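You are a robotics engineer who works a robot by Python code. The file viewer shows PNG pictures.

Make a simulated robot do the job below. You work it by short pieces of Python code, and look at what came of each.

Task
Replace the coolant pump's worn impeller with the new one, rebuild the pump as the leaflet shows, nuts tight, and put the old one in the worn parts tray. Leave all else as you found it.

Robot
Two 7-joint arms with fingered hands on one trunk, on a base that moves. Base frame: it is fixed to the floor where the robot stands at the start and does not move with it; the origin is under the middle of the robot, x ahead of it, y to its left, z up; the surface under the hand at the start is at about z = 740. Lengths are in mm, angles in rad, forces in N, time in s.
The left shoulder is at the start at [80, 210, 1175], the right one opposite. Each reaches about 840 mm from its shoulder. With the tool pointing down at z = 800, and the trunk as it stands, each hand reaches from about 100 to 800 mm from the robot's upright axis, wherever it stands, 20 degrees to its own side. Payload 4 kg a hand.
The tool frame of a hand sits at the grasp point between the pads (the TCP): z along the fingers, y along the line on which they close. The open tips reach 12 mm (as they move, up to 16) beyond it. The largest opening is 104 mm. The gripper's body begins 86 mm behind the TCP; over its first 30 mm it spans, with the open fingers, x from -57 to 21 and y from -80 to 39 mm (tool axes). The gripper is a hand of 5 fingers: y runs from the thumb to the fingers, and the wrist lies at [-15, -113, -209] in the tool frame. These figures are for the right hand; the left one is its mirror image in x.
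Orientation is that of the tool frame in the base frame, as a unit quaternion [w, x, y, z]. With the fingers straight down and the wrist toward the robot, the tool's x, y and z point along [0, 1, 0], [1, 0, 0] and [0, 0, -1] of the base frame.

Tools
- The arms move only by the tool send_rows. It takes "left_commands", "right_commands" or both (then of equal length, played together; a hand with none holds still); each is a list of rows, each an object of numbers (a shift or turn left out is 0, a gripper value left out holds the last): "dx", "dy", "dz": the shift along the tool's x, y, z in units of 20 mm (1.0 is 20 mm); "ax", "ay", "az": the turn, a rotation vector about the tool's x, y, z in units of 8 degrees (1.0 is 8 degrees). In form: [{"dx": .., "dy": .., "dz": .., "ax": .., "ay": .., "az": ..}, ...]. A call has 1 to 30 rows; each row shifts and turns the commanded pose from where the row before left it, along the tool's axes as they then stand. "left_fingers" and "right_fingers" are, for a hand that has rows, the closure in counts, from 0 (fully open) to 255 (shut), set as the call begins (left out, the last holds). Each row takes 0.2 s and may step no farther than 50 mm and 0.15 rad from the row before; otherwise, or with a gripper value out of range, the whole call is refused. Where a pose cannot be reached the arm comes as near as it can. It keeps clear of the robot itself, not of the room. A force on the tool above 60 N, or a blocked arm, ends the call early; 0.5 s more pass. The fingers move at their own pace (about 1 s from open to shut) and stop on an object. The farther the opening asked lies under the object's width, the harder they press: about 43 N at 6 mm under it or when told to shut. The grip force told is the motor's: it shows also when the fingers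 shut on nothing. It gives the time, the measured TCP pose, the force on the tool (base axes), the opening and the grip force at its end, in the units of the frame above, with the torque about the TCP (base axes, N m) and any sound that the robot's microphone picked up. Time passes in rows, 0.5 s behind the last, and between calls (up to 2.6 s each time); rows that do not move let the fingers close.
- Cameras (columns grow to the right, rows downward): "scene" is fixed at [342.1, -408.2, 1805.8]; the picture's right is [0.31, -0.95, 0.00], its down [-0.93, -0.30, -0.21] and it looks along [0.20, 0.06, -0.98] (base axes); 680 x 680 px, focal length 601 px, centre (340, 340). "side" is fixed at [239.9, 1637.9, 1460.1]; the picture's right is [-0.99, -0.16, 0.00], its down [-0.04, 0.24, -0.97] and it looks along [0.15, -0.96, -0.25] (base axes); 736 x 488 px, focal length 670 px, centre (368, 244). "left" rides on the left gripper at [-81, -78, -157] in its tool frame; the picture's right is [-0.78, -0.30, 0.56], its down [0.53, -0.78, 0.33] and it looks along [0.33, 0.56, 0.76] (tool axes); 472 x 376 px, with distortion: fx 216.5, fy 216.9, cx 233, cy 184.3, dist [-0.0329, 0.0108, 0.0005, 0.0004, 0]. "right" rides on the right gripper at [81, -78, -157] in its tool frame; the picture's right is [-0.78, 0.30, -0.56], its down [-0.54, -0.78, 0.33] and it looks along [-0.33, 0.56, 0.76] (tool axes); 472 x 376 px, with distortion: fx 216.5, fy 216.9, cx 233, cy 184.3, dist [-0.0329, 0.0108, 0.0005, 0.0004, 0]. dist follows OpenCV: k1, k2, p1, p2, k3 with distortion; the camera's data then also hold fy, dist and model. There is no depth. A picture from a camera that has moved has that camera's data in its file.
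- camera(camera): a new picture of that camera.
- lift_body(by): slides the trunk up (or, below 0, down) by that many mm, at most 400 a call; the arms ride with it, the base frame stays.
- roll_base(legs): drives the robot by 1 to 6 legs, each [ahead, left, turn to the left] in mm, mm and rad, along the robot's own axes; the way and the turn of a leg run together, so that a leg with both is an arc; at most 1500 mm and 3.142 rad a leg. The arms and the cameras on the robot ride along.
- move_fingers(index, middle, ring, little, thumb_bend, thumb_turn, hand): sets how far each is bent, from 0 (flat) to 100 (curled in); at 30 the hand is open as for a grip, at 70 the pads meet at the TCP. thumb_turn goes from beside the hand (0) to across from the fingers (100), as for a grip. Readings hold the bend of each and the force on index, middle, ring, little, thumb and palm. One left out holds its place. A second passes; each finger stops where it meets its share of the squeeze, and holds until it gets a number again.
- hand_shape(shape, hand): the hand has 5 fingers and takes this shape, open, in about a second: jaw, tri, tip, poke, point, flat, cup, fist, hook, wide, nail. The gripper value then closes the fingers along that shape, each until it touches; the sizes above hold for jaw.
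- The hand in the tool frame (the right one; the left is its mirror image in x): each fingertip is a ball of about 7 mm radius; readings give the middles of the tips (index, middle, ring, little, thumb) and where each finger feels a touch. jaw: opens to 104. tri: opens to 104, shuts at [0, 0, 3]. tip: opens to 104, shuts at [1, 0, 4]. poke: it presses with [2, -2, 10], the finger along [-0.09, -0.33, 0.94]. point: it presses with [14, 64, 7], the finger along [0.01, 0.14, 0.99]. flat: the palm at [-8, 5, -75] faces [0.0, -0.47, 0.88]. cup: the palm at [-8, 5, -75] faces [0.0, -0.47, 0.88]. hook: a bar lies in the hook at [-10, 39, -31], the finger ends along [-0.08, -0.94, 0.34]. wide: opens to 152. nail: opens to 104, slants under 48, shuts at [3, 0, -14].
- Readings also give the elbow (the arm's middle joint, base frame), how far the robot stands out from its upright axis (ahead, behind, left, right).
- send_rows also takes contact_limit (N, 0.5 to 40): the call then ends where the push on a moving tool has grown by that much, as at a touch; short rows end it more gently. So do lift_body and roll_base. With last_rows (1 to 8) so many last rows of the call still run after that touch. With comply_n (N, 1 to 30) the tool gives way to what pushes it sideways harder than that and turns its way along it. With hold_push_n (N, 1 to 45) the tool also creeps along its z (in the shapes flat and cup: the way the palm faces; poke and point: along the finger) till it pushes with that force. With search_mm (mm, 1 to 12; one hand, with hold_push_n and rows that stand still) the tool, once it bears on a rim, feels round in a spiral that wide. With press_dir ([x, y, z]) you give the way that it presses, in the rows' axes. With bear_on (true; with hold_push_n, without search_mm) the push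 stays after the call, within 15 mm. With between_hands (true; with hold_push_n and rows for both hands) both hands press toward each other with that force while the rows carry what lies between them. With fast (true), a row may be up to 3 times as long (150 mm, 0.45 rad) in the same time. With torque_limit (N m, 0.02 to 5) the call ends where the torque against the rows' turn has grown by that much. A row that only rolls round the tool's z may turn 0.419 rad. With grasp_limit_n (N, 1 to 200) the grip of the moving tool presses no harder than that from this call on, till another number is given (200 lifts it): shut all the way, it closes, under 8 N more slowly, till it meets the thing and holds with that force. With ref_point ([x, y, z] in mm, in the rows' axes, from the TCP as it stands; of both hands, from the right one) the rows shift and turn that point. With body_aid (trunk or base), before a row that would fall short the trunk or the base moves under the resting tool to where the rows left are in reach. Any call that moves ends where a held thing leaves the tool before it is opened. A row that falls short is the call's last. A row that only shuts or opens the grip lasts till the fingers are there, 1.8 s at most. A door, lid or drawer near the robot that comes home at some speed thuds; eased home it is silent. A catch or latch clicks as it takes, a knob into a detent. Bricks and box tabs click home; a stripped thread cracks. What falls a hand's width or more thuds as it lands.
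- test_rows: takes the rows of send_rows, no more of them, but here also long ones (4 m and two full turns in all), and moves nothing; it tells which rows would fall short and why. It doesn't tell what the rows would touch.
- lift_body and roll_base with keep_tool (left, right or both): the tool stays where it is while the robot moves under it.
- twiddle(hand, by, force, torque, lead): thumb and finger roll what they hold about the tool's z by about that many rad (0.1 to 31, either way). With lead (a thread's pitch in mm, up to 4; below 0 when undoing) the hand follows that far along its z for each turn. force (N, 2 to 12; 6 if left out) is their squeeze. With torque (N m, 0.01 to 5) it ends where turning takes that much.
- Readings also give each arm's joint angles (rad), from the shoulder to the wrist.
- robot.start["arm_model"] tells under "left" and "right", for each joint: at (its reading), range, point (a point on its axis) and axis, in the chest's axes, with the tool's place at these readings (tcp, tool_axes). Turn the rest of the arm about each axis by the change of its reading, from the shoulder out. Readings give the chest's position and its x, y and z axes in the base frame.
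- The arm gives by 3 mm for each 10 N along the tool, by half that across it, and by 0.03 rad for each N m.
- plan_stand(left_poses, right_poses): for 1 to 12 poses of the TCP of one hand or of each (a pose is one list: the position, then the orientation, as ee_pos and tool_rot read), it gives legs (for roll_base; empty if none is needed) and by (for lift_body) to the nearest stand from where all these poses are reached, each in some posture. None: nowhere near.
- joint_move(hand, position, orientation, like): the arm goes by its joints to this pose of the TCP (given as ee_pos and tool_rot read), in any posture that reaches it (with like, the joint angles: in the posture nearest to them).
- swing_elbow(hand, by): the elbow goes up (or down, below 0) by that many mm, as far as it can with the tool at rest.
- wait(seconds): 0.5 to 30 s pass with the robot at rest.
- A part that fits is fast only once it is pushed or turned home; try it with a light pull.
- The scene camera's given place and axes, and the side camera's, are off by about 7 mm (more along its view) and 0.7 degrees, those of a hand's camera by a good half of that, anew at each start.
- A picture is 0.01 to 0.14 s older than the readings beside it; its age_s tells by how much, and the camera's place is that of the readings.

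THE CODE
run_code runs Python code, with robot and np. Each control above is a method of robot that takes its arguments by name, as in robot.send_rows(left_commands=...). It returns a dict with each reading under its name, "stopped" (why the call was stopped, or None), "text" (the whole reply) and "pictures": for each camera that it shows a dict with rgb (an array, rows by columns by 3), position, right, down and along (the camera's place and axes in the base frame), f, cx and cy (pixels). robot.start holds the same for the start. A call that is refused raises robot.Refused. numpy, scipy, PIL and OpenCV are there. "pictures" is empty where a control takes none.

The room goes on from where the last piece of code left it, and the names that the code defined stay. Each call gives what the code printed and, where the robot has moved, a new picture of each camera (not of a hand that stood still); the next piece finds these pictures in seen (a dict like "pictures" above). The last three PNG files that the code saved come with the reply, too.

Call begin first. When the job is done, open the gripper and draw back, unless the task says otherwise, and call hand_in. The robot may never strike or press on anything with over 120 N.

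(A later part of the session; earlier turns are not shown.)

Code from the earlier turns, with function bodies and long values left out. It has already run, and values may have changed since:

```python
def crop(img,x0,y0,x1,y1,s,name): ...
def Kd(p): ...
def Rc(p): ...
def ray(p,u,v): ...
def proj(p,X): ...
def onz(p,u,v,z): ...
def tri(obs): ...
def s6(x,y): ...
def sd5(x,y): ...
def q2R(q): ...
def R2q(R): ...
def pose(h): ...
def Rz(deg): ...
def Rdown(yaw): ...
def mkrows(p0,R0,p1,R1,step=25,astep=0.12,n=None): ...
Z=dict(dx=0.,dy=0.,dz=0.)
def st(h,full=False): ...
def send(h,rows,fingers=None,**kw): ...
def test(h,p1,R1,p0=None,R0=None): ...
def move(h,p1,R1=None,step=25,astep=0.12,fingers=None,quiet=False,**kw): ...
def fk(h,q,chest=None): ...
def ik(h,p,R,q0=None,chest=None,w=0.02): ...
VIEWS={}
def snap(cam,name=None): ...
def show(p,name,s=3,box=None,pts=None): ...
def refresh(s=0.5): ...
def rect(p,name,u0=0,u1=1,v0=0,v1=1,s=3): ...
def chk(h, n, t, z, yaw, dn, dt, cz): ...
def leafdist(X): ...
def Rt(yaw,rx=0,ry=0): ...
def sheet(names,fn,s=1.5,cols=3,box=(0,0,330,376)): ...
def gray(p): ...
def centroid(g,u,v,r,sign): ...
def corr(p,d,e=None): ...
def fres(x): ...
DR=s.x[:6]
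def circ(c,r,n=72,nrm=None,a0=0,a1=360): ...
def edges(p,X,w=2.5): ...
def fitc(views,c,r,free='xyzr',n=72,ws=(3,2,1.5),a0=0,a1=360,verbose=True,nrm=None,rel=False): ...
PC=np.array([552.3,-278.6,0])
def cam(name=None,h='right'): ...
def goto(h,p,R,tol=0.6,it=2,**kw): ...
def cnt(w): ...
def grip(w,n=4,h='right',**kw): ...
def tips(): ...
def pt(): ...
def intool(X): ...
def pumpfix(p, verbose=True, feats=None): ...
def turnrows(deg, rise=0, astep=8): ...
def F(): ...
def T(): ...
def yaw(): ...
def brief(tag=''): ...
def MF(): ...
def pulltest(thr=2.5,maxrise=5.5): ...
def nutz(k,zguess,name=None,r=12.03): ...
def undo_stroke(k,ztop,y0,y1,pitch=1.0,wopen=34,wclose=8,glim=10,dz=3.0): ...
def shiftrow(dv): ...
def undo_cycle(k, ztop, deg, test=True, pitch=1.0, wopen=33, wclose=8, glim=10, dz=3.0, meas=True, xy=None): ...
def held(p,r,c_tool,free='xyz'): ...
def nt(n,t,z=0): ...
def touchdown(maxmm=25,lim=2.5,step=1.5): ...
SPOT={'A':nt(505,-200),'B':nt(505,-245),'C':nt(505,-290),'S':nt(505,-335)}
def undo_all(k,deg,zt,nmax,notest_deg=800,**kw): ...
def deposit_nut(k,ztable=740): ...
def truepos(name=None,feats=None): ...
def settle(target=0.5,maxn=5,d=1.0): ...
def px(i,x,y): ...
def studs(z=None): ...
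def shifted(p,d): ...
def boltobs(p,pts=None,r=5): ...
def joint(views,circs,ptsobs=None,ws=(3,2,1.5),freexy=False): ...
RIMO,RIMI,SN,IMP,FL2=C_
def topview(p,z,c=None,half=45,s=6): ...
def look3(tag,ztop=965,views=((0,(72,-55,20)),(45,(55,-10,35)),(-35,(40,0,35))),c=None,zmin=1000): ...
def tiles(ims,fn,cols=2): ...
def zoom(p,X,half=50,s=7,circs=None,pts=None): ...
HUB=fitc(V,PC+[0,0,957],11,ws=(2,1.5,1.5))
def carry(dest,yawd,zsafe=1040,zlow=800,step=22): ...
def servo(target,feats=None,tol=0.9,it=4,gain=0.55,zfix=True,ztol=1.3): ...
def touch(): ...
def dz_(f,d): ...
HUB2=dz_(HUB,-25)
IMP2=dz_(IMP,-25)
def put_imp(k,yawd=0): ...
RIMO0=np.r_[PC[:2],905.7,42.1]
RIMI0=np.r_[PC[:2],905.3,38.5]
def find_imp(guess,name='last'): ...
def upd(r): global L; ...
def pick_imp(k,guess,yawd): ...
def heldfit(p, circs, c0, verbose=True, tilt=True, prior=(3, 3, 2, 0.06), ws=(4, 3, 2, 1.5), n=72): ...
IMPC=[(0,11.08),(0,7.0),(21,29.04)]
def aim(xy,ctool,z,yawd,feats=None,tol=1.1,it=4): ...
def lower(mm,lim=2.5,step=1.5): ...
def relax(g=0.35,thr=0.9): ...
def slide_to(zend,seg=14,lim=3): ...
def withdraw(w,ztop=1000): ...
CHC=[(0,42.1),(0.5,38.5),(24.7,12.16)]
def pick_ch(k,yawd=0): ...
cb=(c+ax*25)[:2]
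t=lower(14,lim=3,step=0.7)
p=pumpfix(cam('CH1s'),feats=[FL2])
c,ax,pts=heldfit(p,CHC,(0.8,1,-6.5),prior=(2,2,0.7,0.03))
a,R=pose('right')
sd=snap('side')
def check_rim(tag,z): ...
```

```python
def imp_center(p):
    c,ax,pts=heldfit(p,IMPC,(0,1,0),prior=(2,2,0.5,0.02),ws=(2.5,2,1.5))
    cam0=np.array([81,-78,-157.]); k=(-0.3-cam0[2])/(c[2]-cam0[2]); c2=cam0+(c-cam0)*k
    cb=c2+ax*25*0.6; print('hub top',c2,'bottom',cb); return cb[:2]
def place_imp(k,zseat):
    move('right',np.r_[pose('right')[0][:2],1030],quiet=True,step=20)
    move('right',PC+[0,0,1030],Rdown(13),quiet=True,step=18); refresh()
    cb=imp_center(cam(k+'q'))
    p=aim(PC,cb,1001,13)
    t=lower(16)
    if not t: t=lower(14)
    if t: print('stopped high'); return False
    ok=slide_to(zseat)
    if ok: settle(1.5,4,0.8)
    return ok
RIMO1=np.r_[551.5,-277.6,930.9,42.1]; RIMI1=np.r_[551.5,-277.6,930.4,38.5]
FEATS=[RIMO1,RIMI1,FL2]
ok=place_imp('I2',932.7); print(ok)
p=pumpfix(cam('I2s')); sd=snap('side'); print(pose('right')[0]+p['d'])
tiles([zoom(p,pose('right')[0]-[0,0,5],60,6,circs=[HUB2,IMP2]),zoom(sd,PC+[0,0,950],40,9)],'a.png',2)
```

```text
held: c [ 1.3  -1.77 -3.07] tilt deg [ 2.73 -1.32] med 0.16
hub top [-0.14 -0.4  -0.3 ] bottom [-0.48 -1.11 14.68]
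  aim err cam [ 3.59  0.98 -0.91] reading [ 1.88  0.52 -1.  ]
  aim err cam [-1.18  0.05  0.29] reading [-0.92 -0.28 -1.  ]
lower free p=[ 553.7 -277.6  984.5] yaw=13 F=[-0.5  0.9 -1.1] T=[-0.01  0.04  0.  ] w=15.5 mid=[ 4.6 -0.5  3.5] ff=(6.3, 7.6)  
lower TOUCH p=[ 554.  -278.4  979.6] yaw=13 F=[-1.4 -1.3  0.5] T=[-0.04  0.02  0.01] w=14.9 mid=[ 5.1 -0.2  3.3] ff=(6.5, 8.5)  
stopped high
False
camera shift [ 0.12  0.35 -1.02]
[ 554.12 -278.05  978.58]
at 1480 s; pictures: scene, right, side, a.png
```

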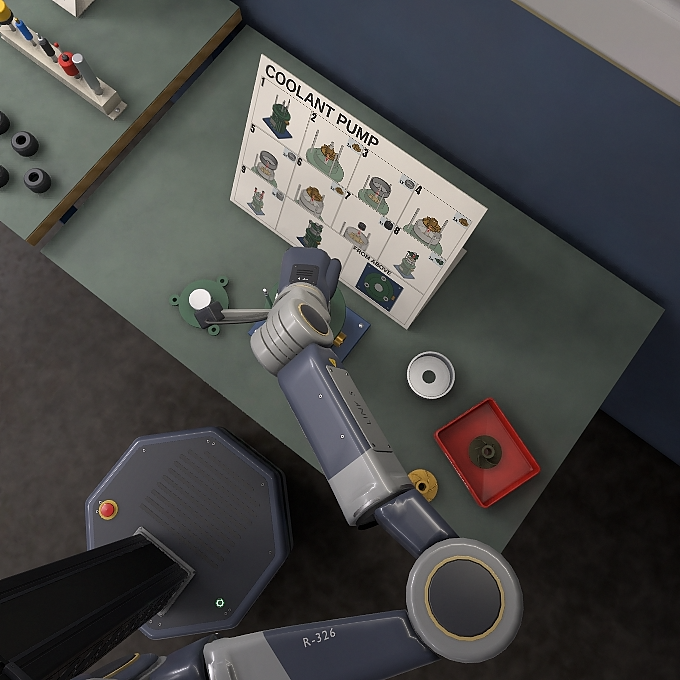

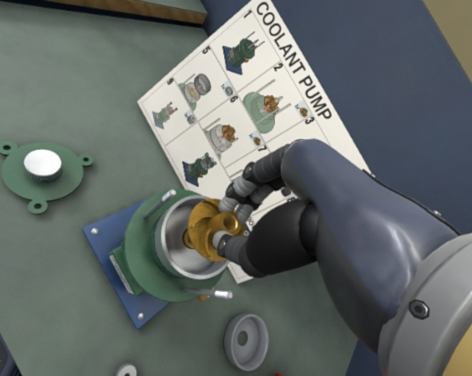

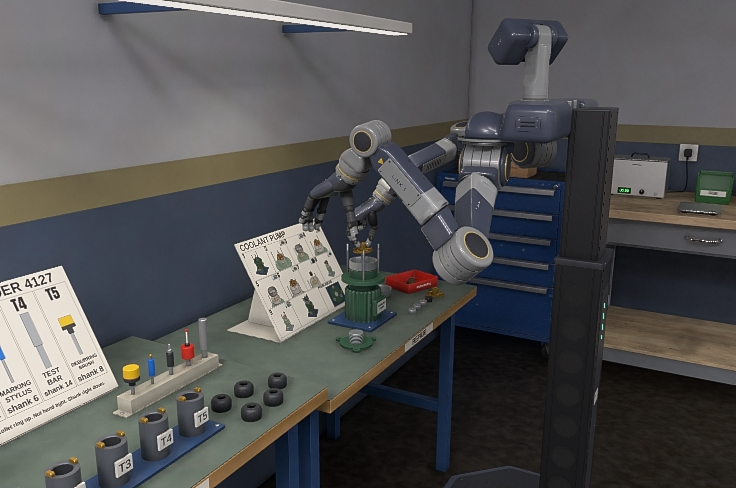

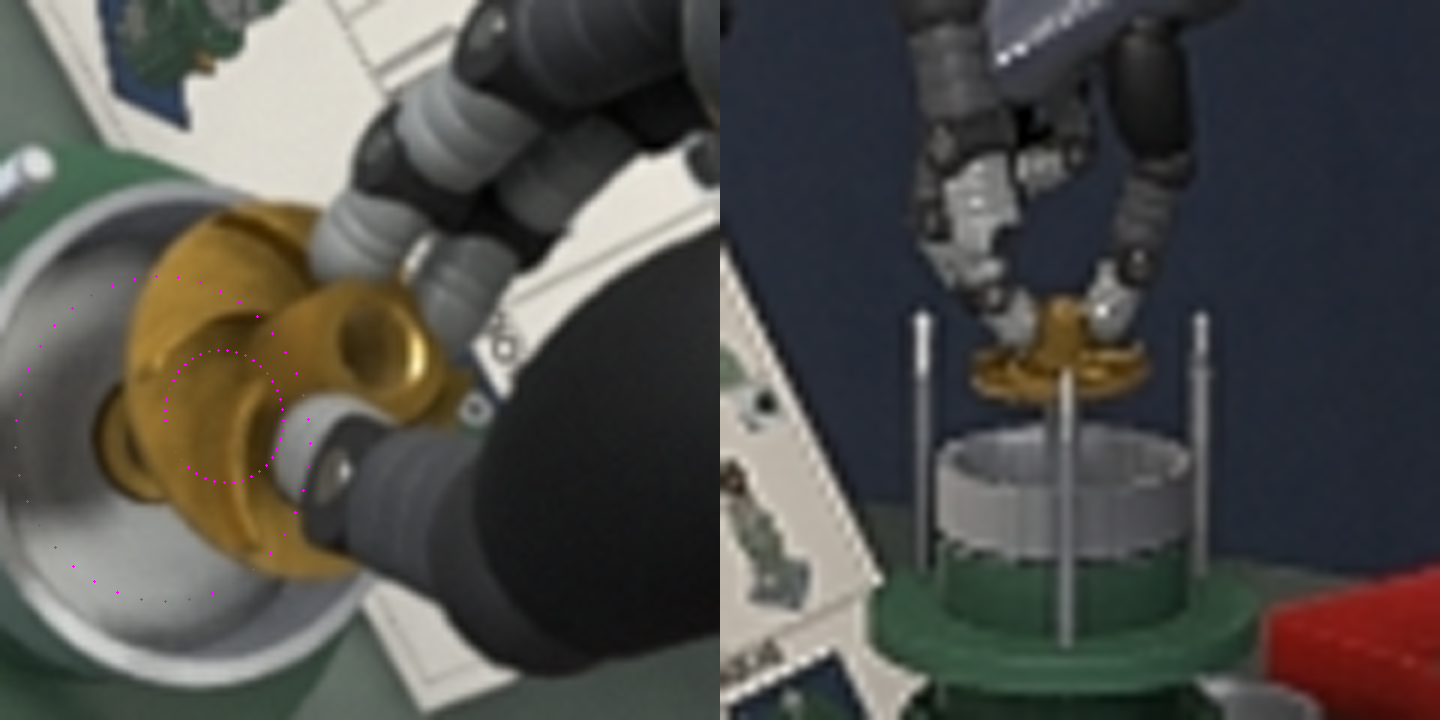

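```python
refresh(); brief('start')
send('right',[shiftrow([-1.6,-0.8,0])]+[Z]*3); brief('shift')
ok=slide_to(932.7); print(ok)
if ok: settle(1.5,4,0.8)
touch()
p=cam('i2s'); tiles([zoom(p,PC+[0,0,pose('right')[0][2]-10],58,6)],'a.png',1)
```

```text
start p=[ 554.1 -278.3  979.5] yaw=13 F=[-1.3 -0.7 -0.8] T=[-0.03  0.05 -0.02] w=15.2 mid=[ 5.1 -0.2  3.3] ff=(6.5, 8.5)  
shift p=[ 553.4 -277.7  981.3] yaw=13 F=[-0.6  0.  -1.1] T=[-0.01  0.   -0.04] w=15.2 mid=[ 5.1 -0.2  3.3] ff=(6.7, 7.8)  
lower free p=[ 553.  -278.8  966.3] yaw=13 F=[-2.1 -1.1 -0.8] T=[-0.01  0.   -0.01] w=15.2 mid=[ 5.  -0.   2.9] ff=(6.5, 8.3)  
lower free p=[ 551.9 -279.   952.8] yaw=13 F=[-0.8  0.8 -1.1] T=[0.03 0.01 0.03] w=14.8 mid=[ 4.4 -0.5  2.6] ff=(6.1, 8.1)  
lower free p=[ 552.2 -278.7  938.4] yaw=13 F=[ 0.3 -0.7 -1.6] T=[-0.01 -0.02  0.02] w=15.4 mid=[4.8 0.2 3.4] ff=(5.6, 7.9)  
lower TOUCH p=[ 551.2 -278.4  932.4] yaw=13 F=[ 0.3  0.5 -0.7] T=[0.   0.01 0.03] w=14.2 mid=[ 4.4 -0.1  3.2] ff=(4.8, 7.7)  
True
settled p=[ 552.  -279.4  931. ] yaw=13 F=[-1.4  0.7  2. ] T=[-0.01 -0.05 -0.01] w=15.1 mid=[5.1 0.  3.6] ff=(5.7, 8.5)  
['right_touch: [[4.7, 9.7, 4.4], [-4.5, 9.8, 2.3], -, -, [-0.1, -9.0, 3.4]]']
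at 1498 s; pictures: scene, right, side, a.png
```

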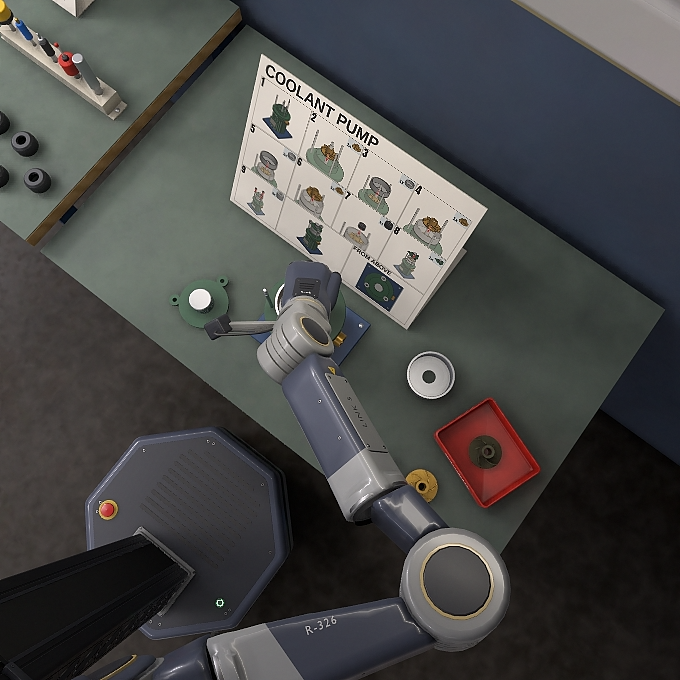

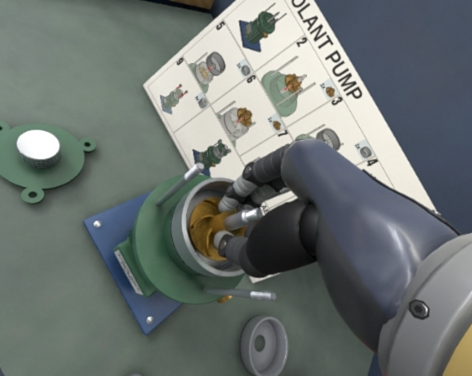

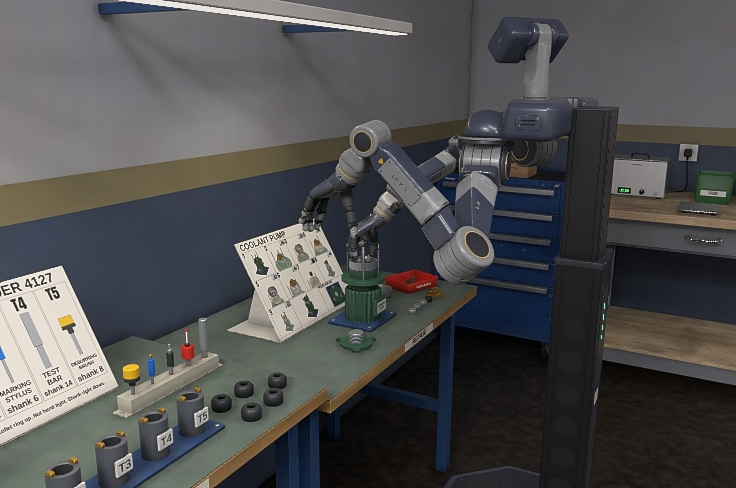

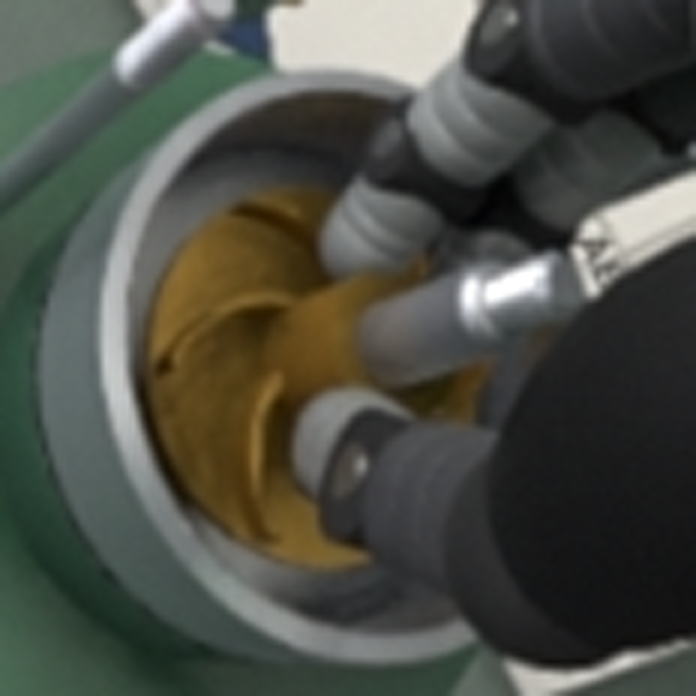

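```python
ok=withdraw(28)
if ok:
    V=look3('i2v',zmin=998,views=((0,(72,-55,20)),(45,(55,-10,35)),(-20,(15,15,35))))
    C_,V=joint(V,[np.r_[PC[:2],932.7,11.08],np.r_[PC[:2],911.7,29.04],np.r_[551.5,-277.6,930.9,42.1],FL2],freexy=True)
    tiles([zoom(q,PC+[0,0,925],58,6) for q in V],'b.png')
    print(IMP2,HUB2,IMP,HUB,RIMO,RIMI)
```

```text
open p=[ 550.2 -279.   931.4] yaw=13 F=[-1.8 -0.6  0.3] T=[-0.01 -0.05  0.02] w=29.1 mid=[ 5.  -0.4  3.8] ff=(0.0, 0.0)  
up p=[ 551.7 -278.3 1000. ] yaw=13 F=[ 0.  -0.1 -1. ] T=[-0.01  0.03  0.  ] w=29.8 mid=[ 5.  -0.4  3.8] ff=(0.0, 0.0)  
shifts [[-0.01  0.02 -0.3 ]
 [ 0.    0.49  0.54]
 [-0.19 -0.26  0.25]] bolts [0, 1, 3] studz 972.0
[[ 552.78 -278.98  932.35   10.99]
 [ 552.7  -279.    911.57   28.96]
 [ 551.82 -277.85  931.15   41.97]
 [ 552.67 -278.56  881.3    65.38]]
[ 552.38 -278.57  911.08   29.04] [ 552.31 -278.62  932.62   11.08] [ 552.38 -278.57  936.08   29.04] [ 552.31 -278.62  957.62   11.08] [ 552.03 -278.66  955.73   42.17] [ 552.16 -278.6   954.88   38.66]
at 1513 s; pictures: scene, right, side, b.png
```

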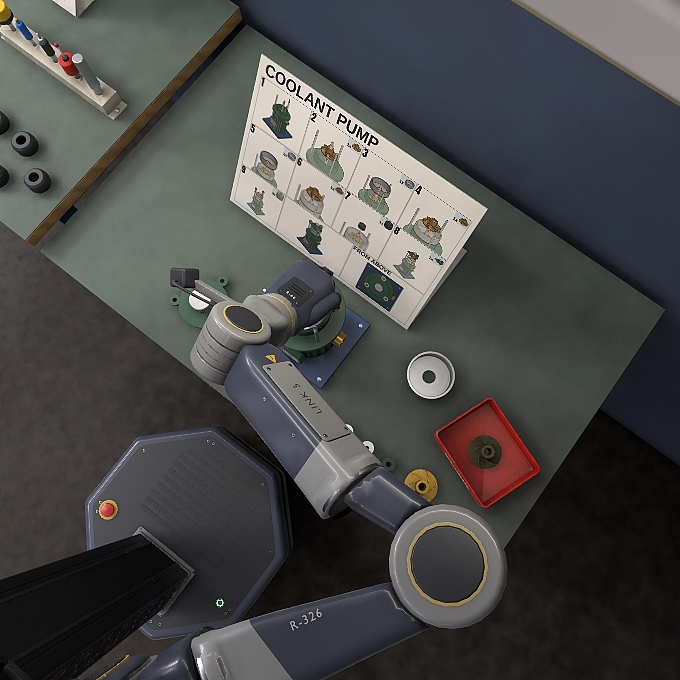

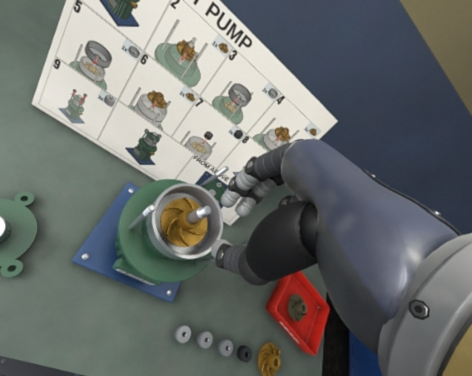

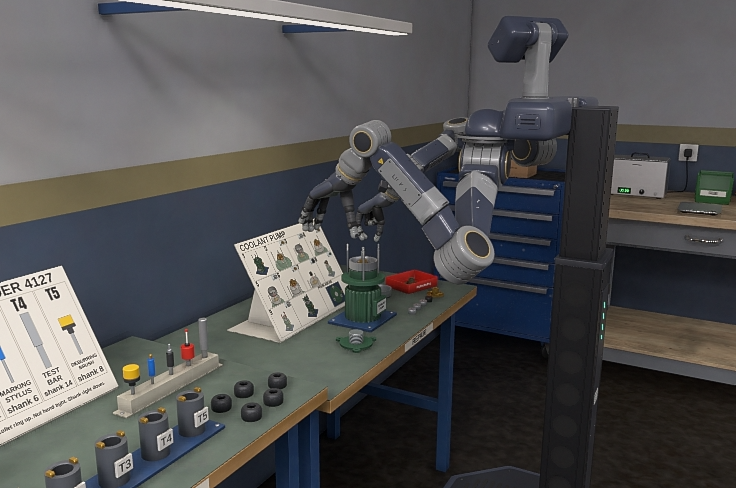

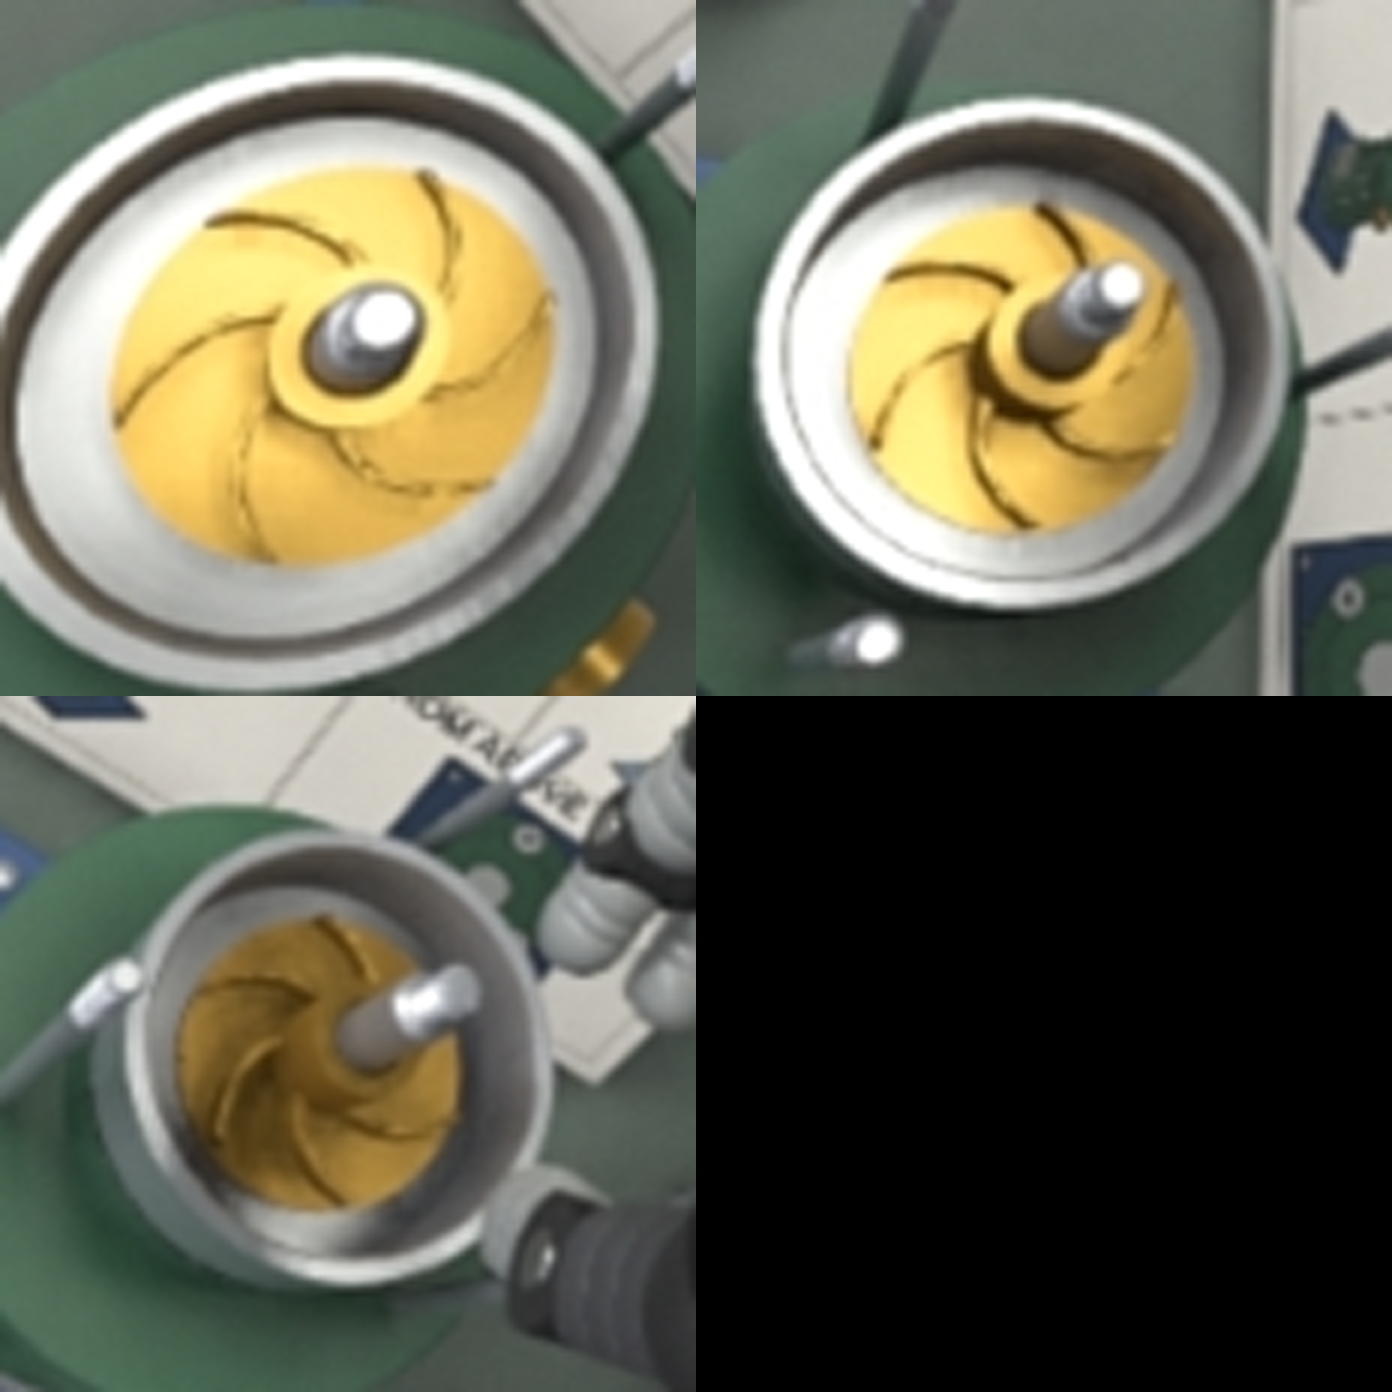

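```python
ok=pick_ch('CH2'); print(ok)
```

```text
p=[ 536.1 -514.6  797.8] yaw=0 F=[ 0.  -0.8 -0.6] T=[0.02 0.04 0.01] w=96.7 mid=[4.6 0.1 2.3] ff=(0.1, 0.1)  
fit [ 535.05 -511.72  768.2    42.17] med 0.09 n 50
fit [ 535.11 -511.78  743.5    12.16] med 0.08 n 72
at wall p=[ 533.5 -512.   762.4] yaw=0 F=[-0.3 -0.5  0.7] T=[0.   0.03 0.02] w=96.7 mid=[4.6 0.1 2.3] ff=(0.1, 0.0)  
fit [ 534.98 -511.31  768.2    42.17] med 0.05 n 35
rim in tool [ 0.68  1.46 -5.81]
corr p=[ 534.3 -511.4  762.1] yaw=0 F=[-0.2  1.4  0.4] T=[ 0.02 -0.01  0.  ] w=96.7 mid=[4.6 0.1 2.3] ff=(0.0, 0.0)  
grip p=[ 534.  -511.5  762. ] yaw=0 F=[-1.1  0.  -0.1] T=[-0.03  0.05  0.02] w=75.9 mid=[4.4 0.6 3.4] ff=(8.1, 15.3)  
['right_touch: [[8.8, 42.2, 4.0], [-6.6, 42.4, 4.5], -, -, [0.2, -40.1, 2.9]]']
up p=[ 534.7 -512.4  814. ] yaw=0 F=[-0.3  0.  -3.2] T=[0.01 0.   0.01] w=76.5 mid=[4.1 0.8 2.8] ff=(8.4, 14.9)  
['right_touch: [[8.3, 41.4, 4.2], [-6.6, 42.8, 3.9], -, -, [-1.2, -40.7, 3.0]]']
held: c [-1.58  0.94 -8.09] tilt deg [-0.57  0.43] med 0.15
True
at 1532 s; pictures: scene, right, side, a.png
```

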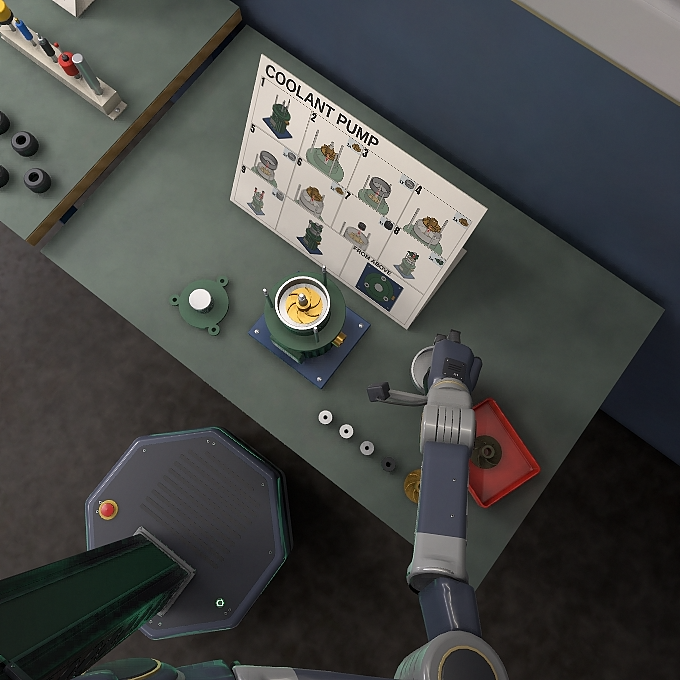

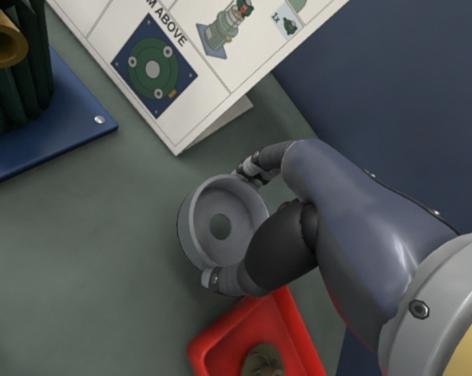

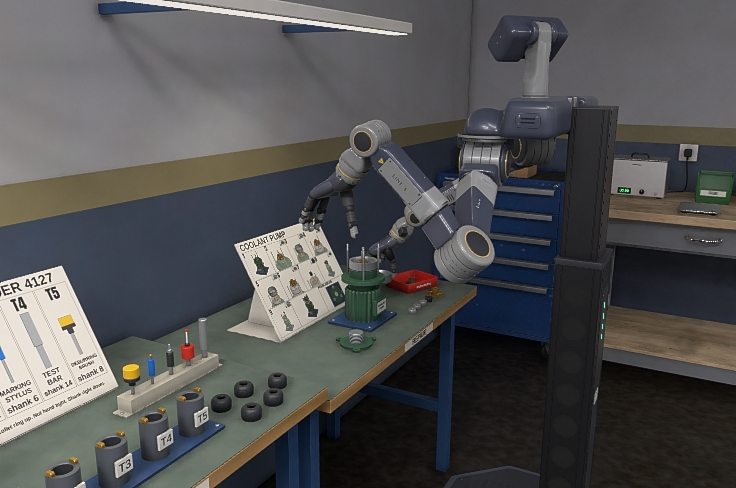

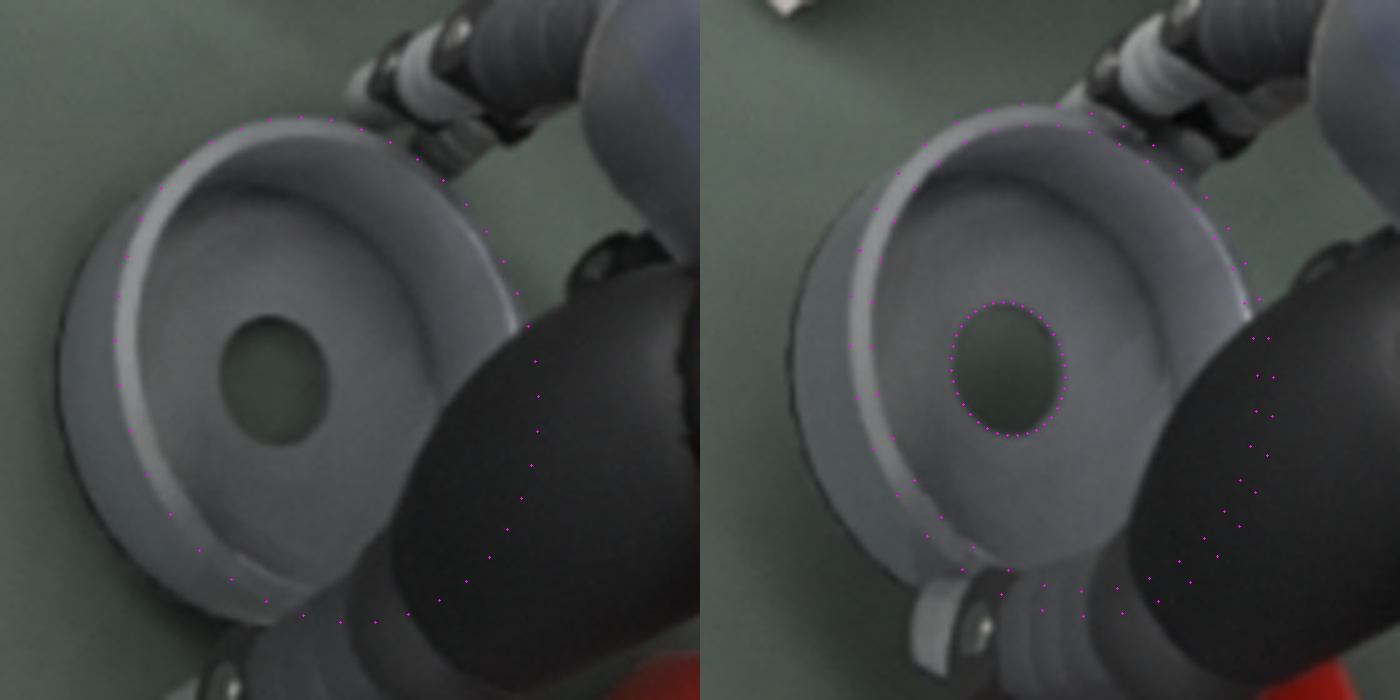

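```python
move('right',np.r_[pose('right')[0][:2],1030],quiet=True,step=20)
move('right',PC+[0,0,1030],Rdown(13),quiet=True,step=18); refresh(); brief()
p=cam('CH2q'); c,ax,pts=heldfit(p,CHC,(-1,0.8,-7),prior=(2,2,0.7,0.03))
cam0=np.array([81,-78,-157.]); k=(-7.0-cam0[2])/(c[2]-cam0[2]); c2=cam0+(c-cam0)*k
cb=(c2+ax*25*0.6)[:2]; print(c2,cb)
p=aim(PC,cb,1000,13)
tiles([zoom(p,pose('right')[0]-[0,0,0],80,5)],'a.png',1)
```

```text
p=[ 553.7 -279.1 1030.7] yaw=13 F=[-0.1 -0.1 -4.4] T=[-0.03 -0.02  0.04] w=76.2 mid=[4.6 0.3 3. ] ff=(8.9, 15.2)  
held: c [-0.73  0.45 -5.93] tilt deg [2.45 2.26] med 0.38
[-0.15 -0.11 -7.  ] [ 0.44 -0.75]
  aim err cam [ 4.16 -0.94  0.89] reading [ 2.73 -1.66  1.3 ]
  aim err cam [1.59 0.02 0.19] reading [-0.07  0.74  1.3 ]
at 1541 s; pictures: scene, right, side, a.png
```

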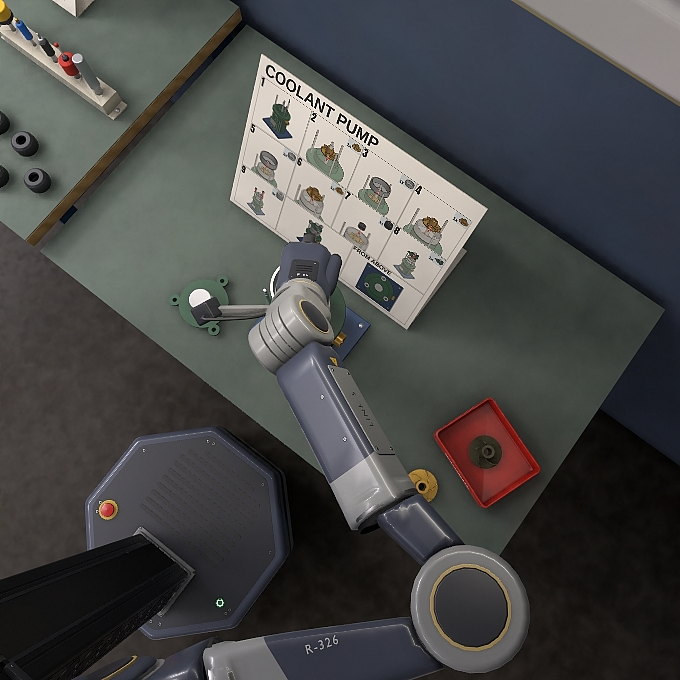

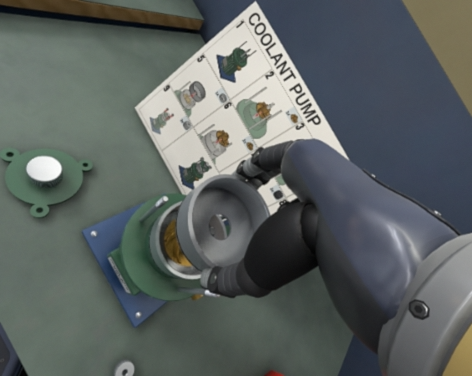

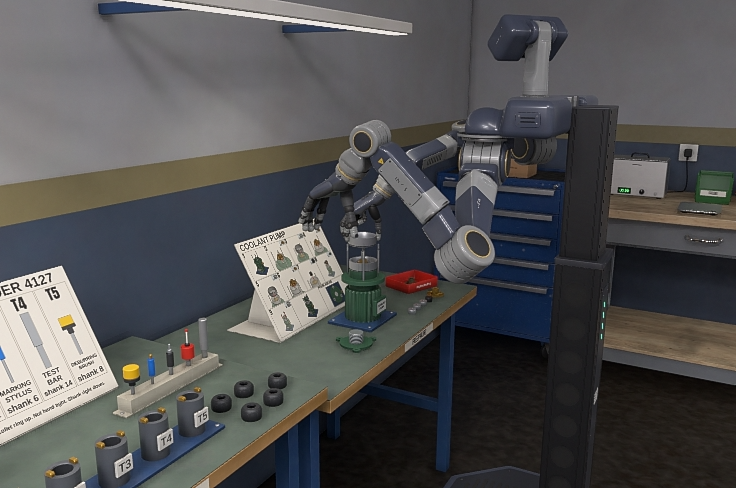

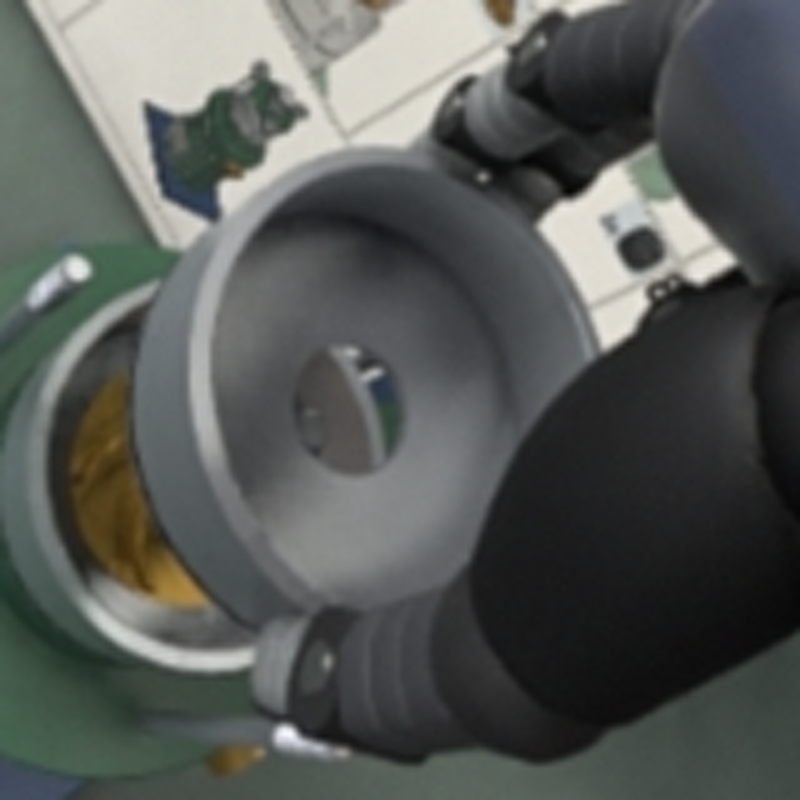

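```python
t=lower(20); 
if not t: t=lower(19)
refresh(0.5)
p=pumpfix(cam('CH2r'))
for c0 in [(-1,0.8,-7),(-2,1.5,-7)]:
    c,ax,pts=heldfit(p,CHC,c0,prior=(2,2,0.4,0.015),ws=(2.5,2,1.5))
a,R=pose('right'); print('world centre',a+p['d']+R@c, 'reading-based',a+R@c)
tiles([zoom(p,pose('right')[0]-[0,0,10],70,6),zoom(p,pose('right')[0]-[0,0,10],70,6,pts=pts,circs=FEATS)],'a.png',2)
```

```text
lower free p=[ 554.  -278.7  979.1] yaw=13 F=[ 0.4  0.5 -3.6] T=[-0.02 -0.02  0.  ] w=76.2 mid=[4.2 0.2 3. ] ff=(8.9, 15.3)  
lower free p=[ 553.8 -279.2  961. ] yaw=13 F=[ 1.3  0.1 -3.3] T=[ 0.   -0.01  0.  ] w=76.1 mid=[3.7 0.5 3.1] ff=(8.9, 15.0)  
camera shift [ 0.79  0.16 -0.07]
held: c [-0.62  0.71 -4.82] tilt deg [-0.13  0.  ] med 0.16
held: c [-1.22  0.98 -6.85] tilt deg [2.85 3.57] med 0.22
world centre [ 555.83 -280.13  967.87] reading-based [ 555.05 -280.29  967.94]
at 1550 s; pictures: scene, right, side, a.png
```

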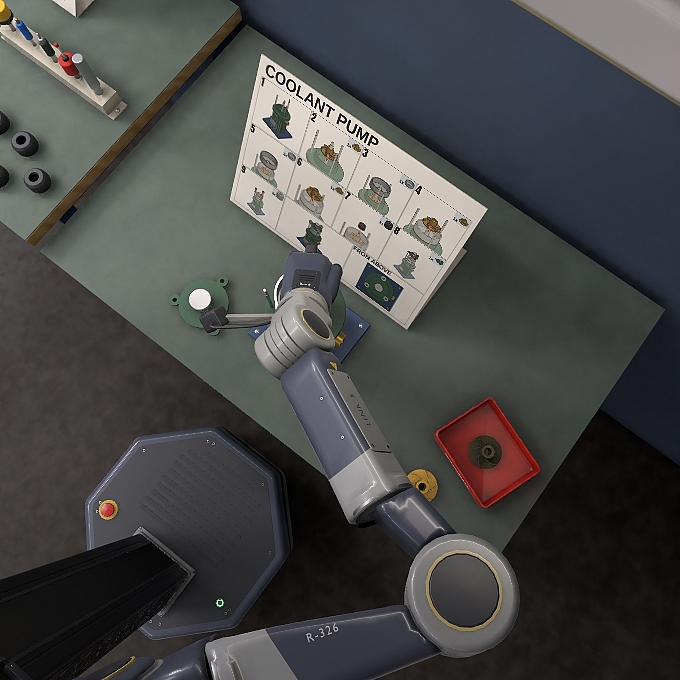

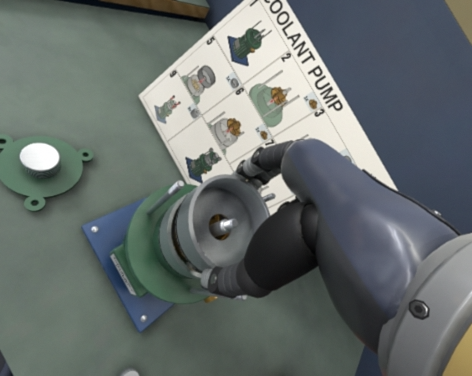

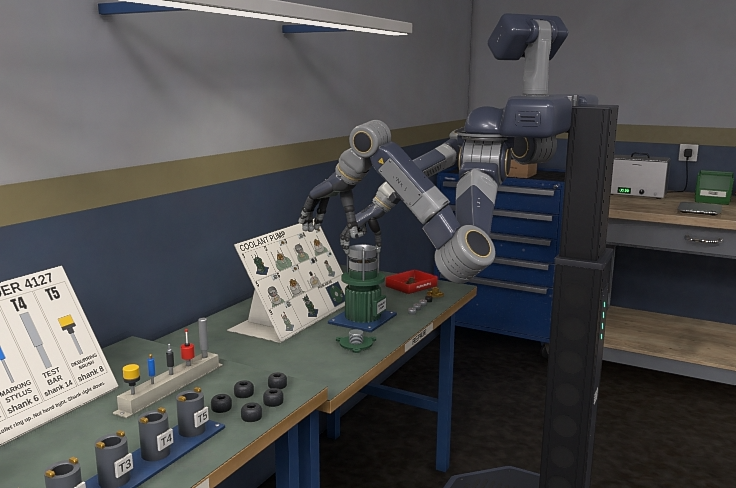

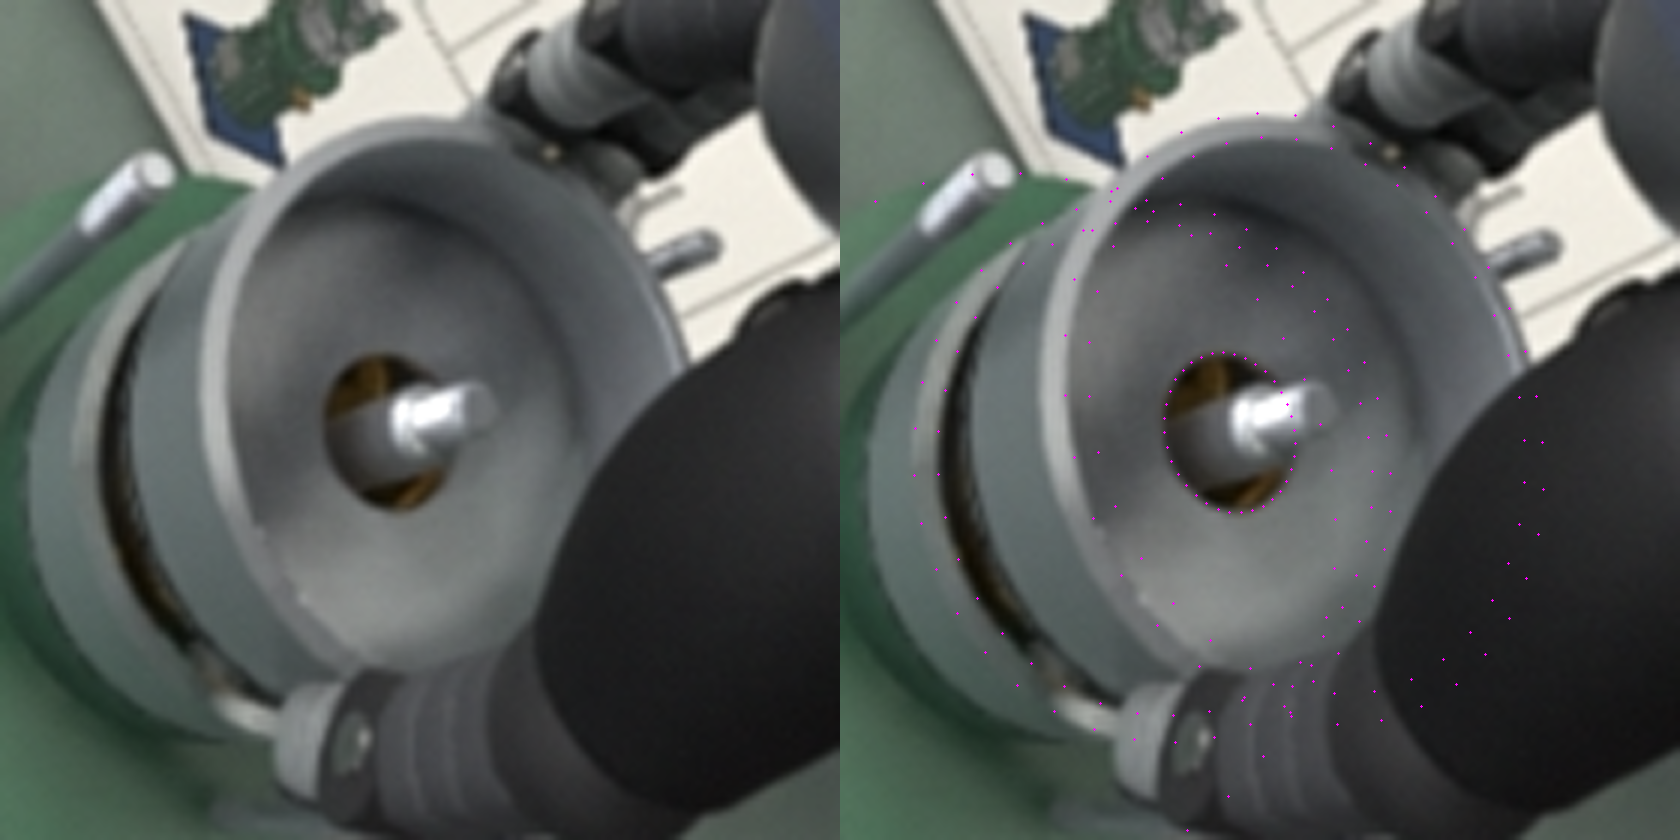

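```python
cb=np.array([-0.3,0.4]); tg=np.array([552.2,-278.4])
R=Rdown(13); tgt=np.r_[tg,959]-np.r_[(R@np.r_[cb,0])[:2],0]
for i in range(4):
    tp,p=truepos('last'); e=0.6*(tgt-tp)+0.4*(tgt-pose('right')[0]); print(tgt-tp,tgt-pose('right')[0])
    if np.linalg.norm(e[:2])<0.9: break
    e[2]=0; send('right',[shiftrow(e*0.7),Z,Z,Z])
t=lower(16,lim=3,step=0.7); touch()
p=cam('CH2s'); tiles([zoom(p,pose('right')[0]-[0,0,10],70,6)],'a.png',1)
```

```text
[-2.87  0.92 -1.96] [-2.06  1.1  -2.1 ]
[ 0.73  1.54 -0.98] [-0.86  1.   -1.  ]
[ 0.37  0.18 -0.93] [-0.56 -0.6  -1.7 ]
lower TOUCH p=[ 552.5 -278.3  948.1] yaw=13 F=[-0.9  0.7 -3.4] T=[ 0.    0.01 -0.03] w=76.1 mid=[4.  0.2 3.4] ff=(8.9, 16.0)  
['right_touch: [[7.8, 42.4, 4.2], [-6.8, 41.6, 3.8], -, -, [-1.4, -40.1, 2.2]]']
at 1556 s; pictures: scene, right, side, a.png
```

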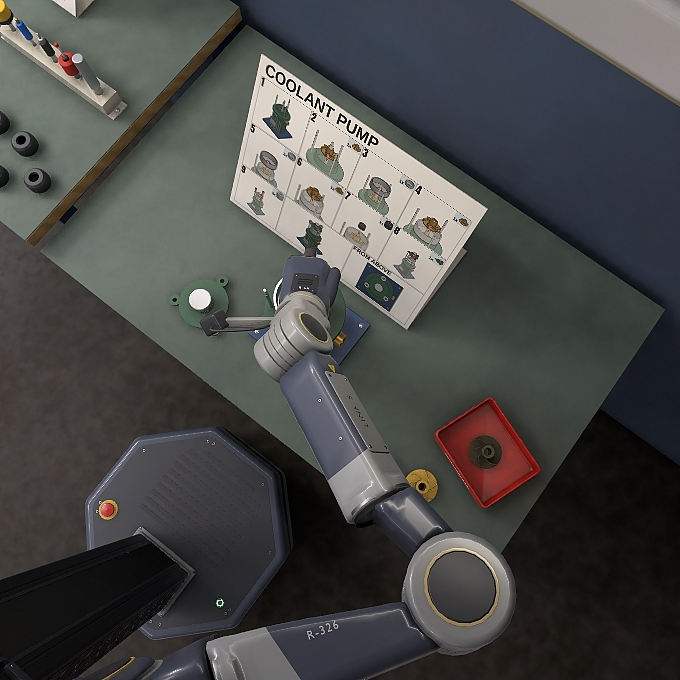

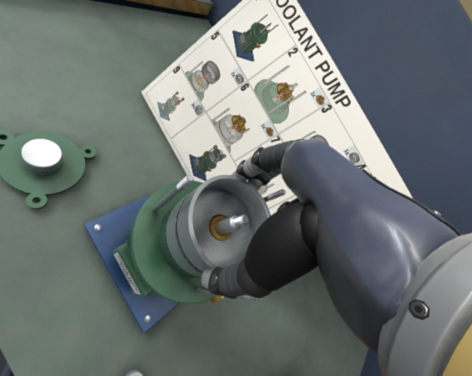

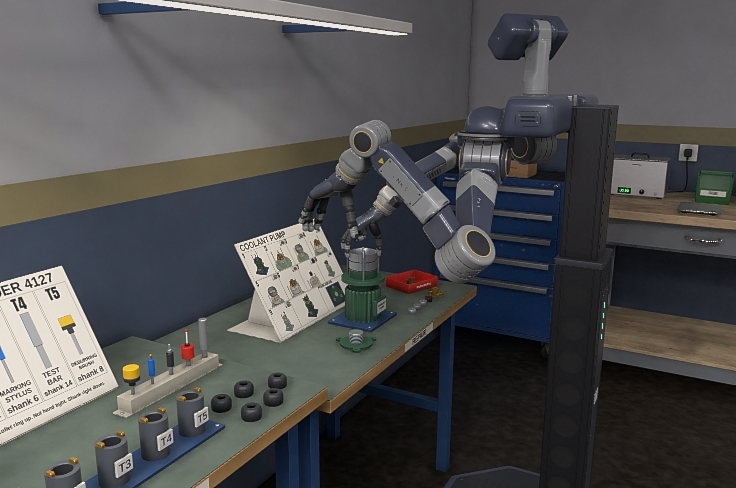

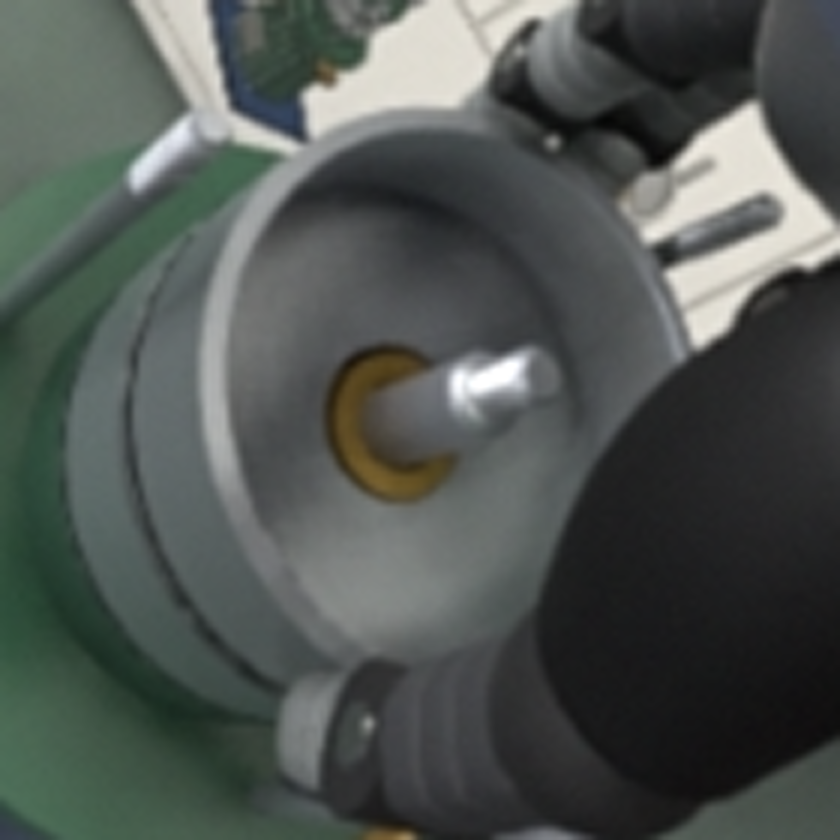

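```python
settle(0.5,6,0.8)
ok=withdraw(104)
if ok: C_,V=check_rim('CH2v',955.6)
```

```text
settled p=[ 552.7 -278.3  947.7] yaw=13 F=[-1.2 -0.5  1.7] T=[0.   0.04 0.06] w=75.8 mid=[4.  0.2 3.4] ff=(8.6, 15.3)  
open p=[ 551.9 -277.6  948. ] yaw=13 F=[-0.5  0.  -0.1] T=[ 0.02  0.01 -0.03] w=96.6 mid=[ 4.6 -0.8  2.2] ff=(0.0, 0.0)  
up p=[ 552.2 -277.7 1003.4] yaw=13 F=[ 0.1 -0.2  0.4] T=[-0.01  0.01 -0.01] w=96.6 mid=[ 4.6 -0.8  2.2] ff=(0.1, 0.0)  
shifts [[ 0.57 -0.22 -0.75]
 [ 0.6   0.45 -0.11]
 [-0.52  0.3   0.49]] bolts [0, 1, 2] studz 972.0
[[ 552.59 -277.69  956.86   41.84]
 [ 552.54 -277.69  956.25   38.35]
 [ 552.65 -277.91  932.37   11.99]
 [ 552.42 -278.7   881.1    65.29]]
at 1579 s; pictures: scene, right, side, b.png
```

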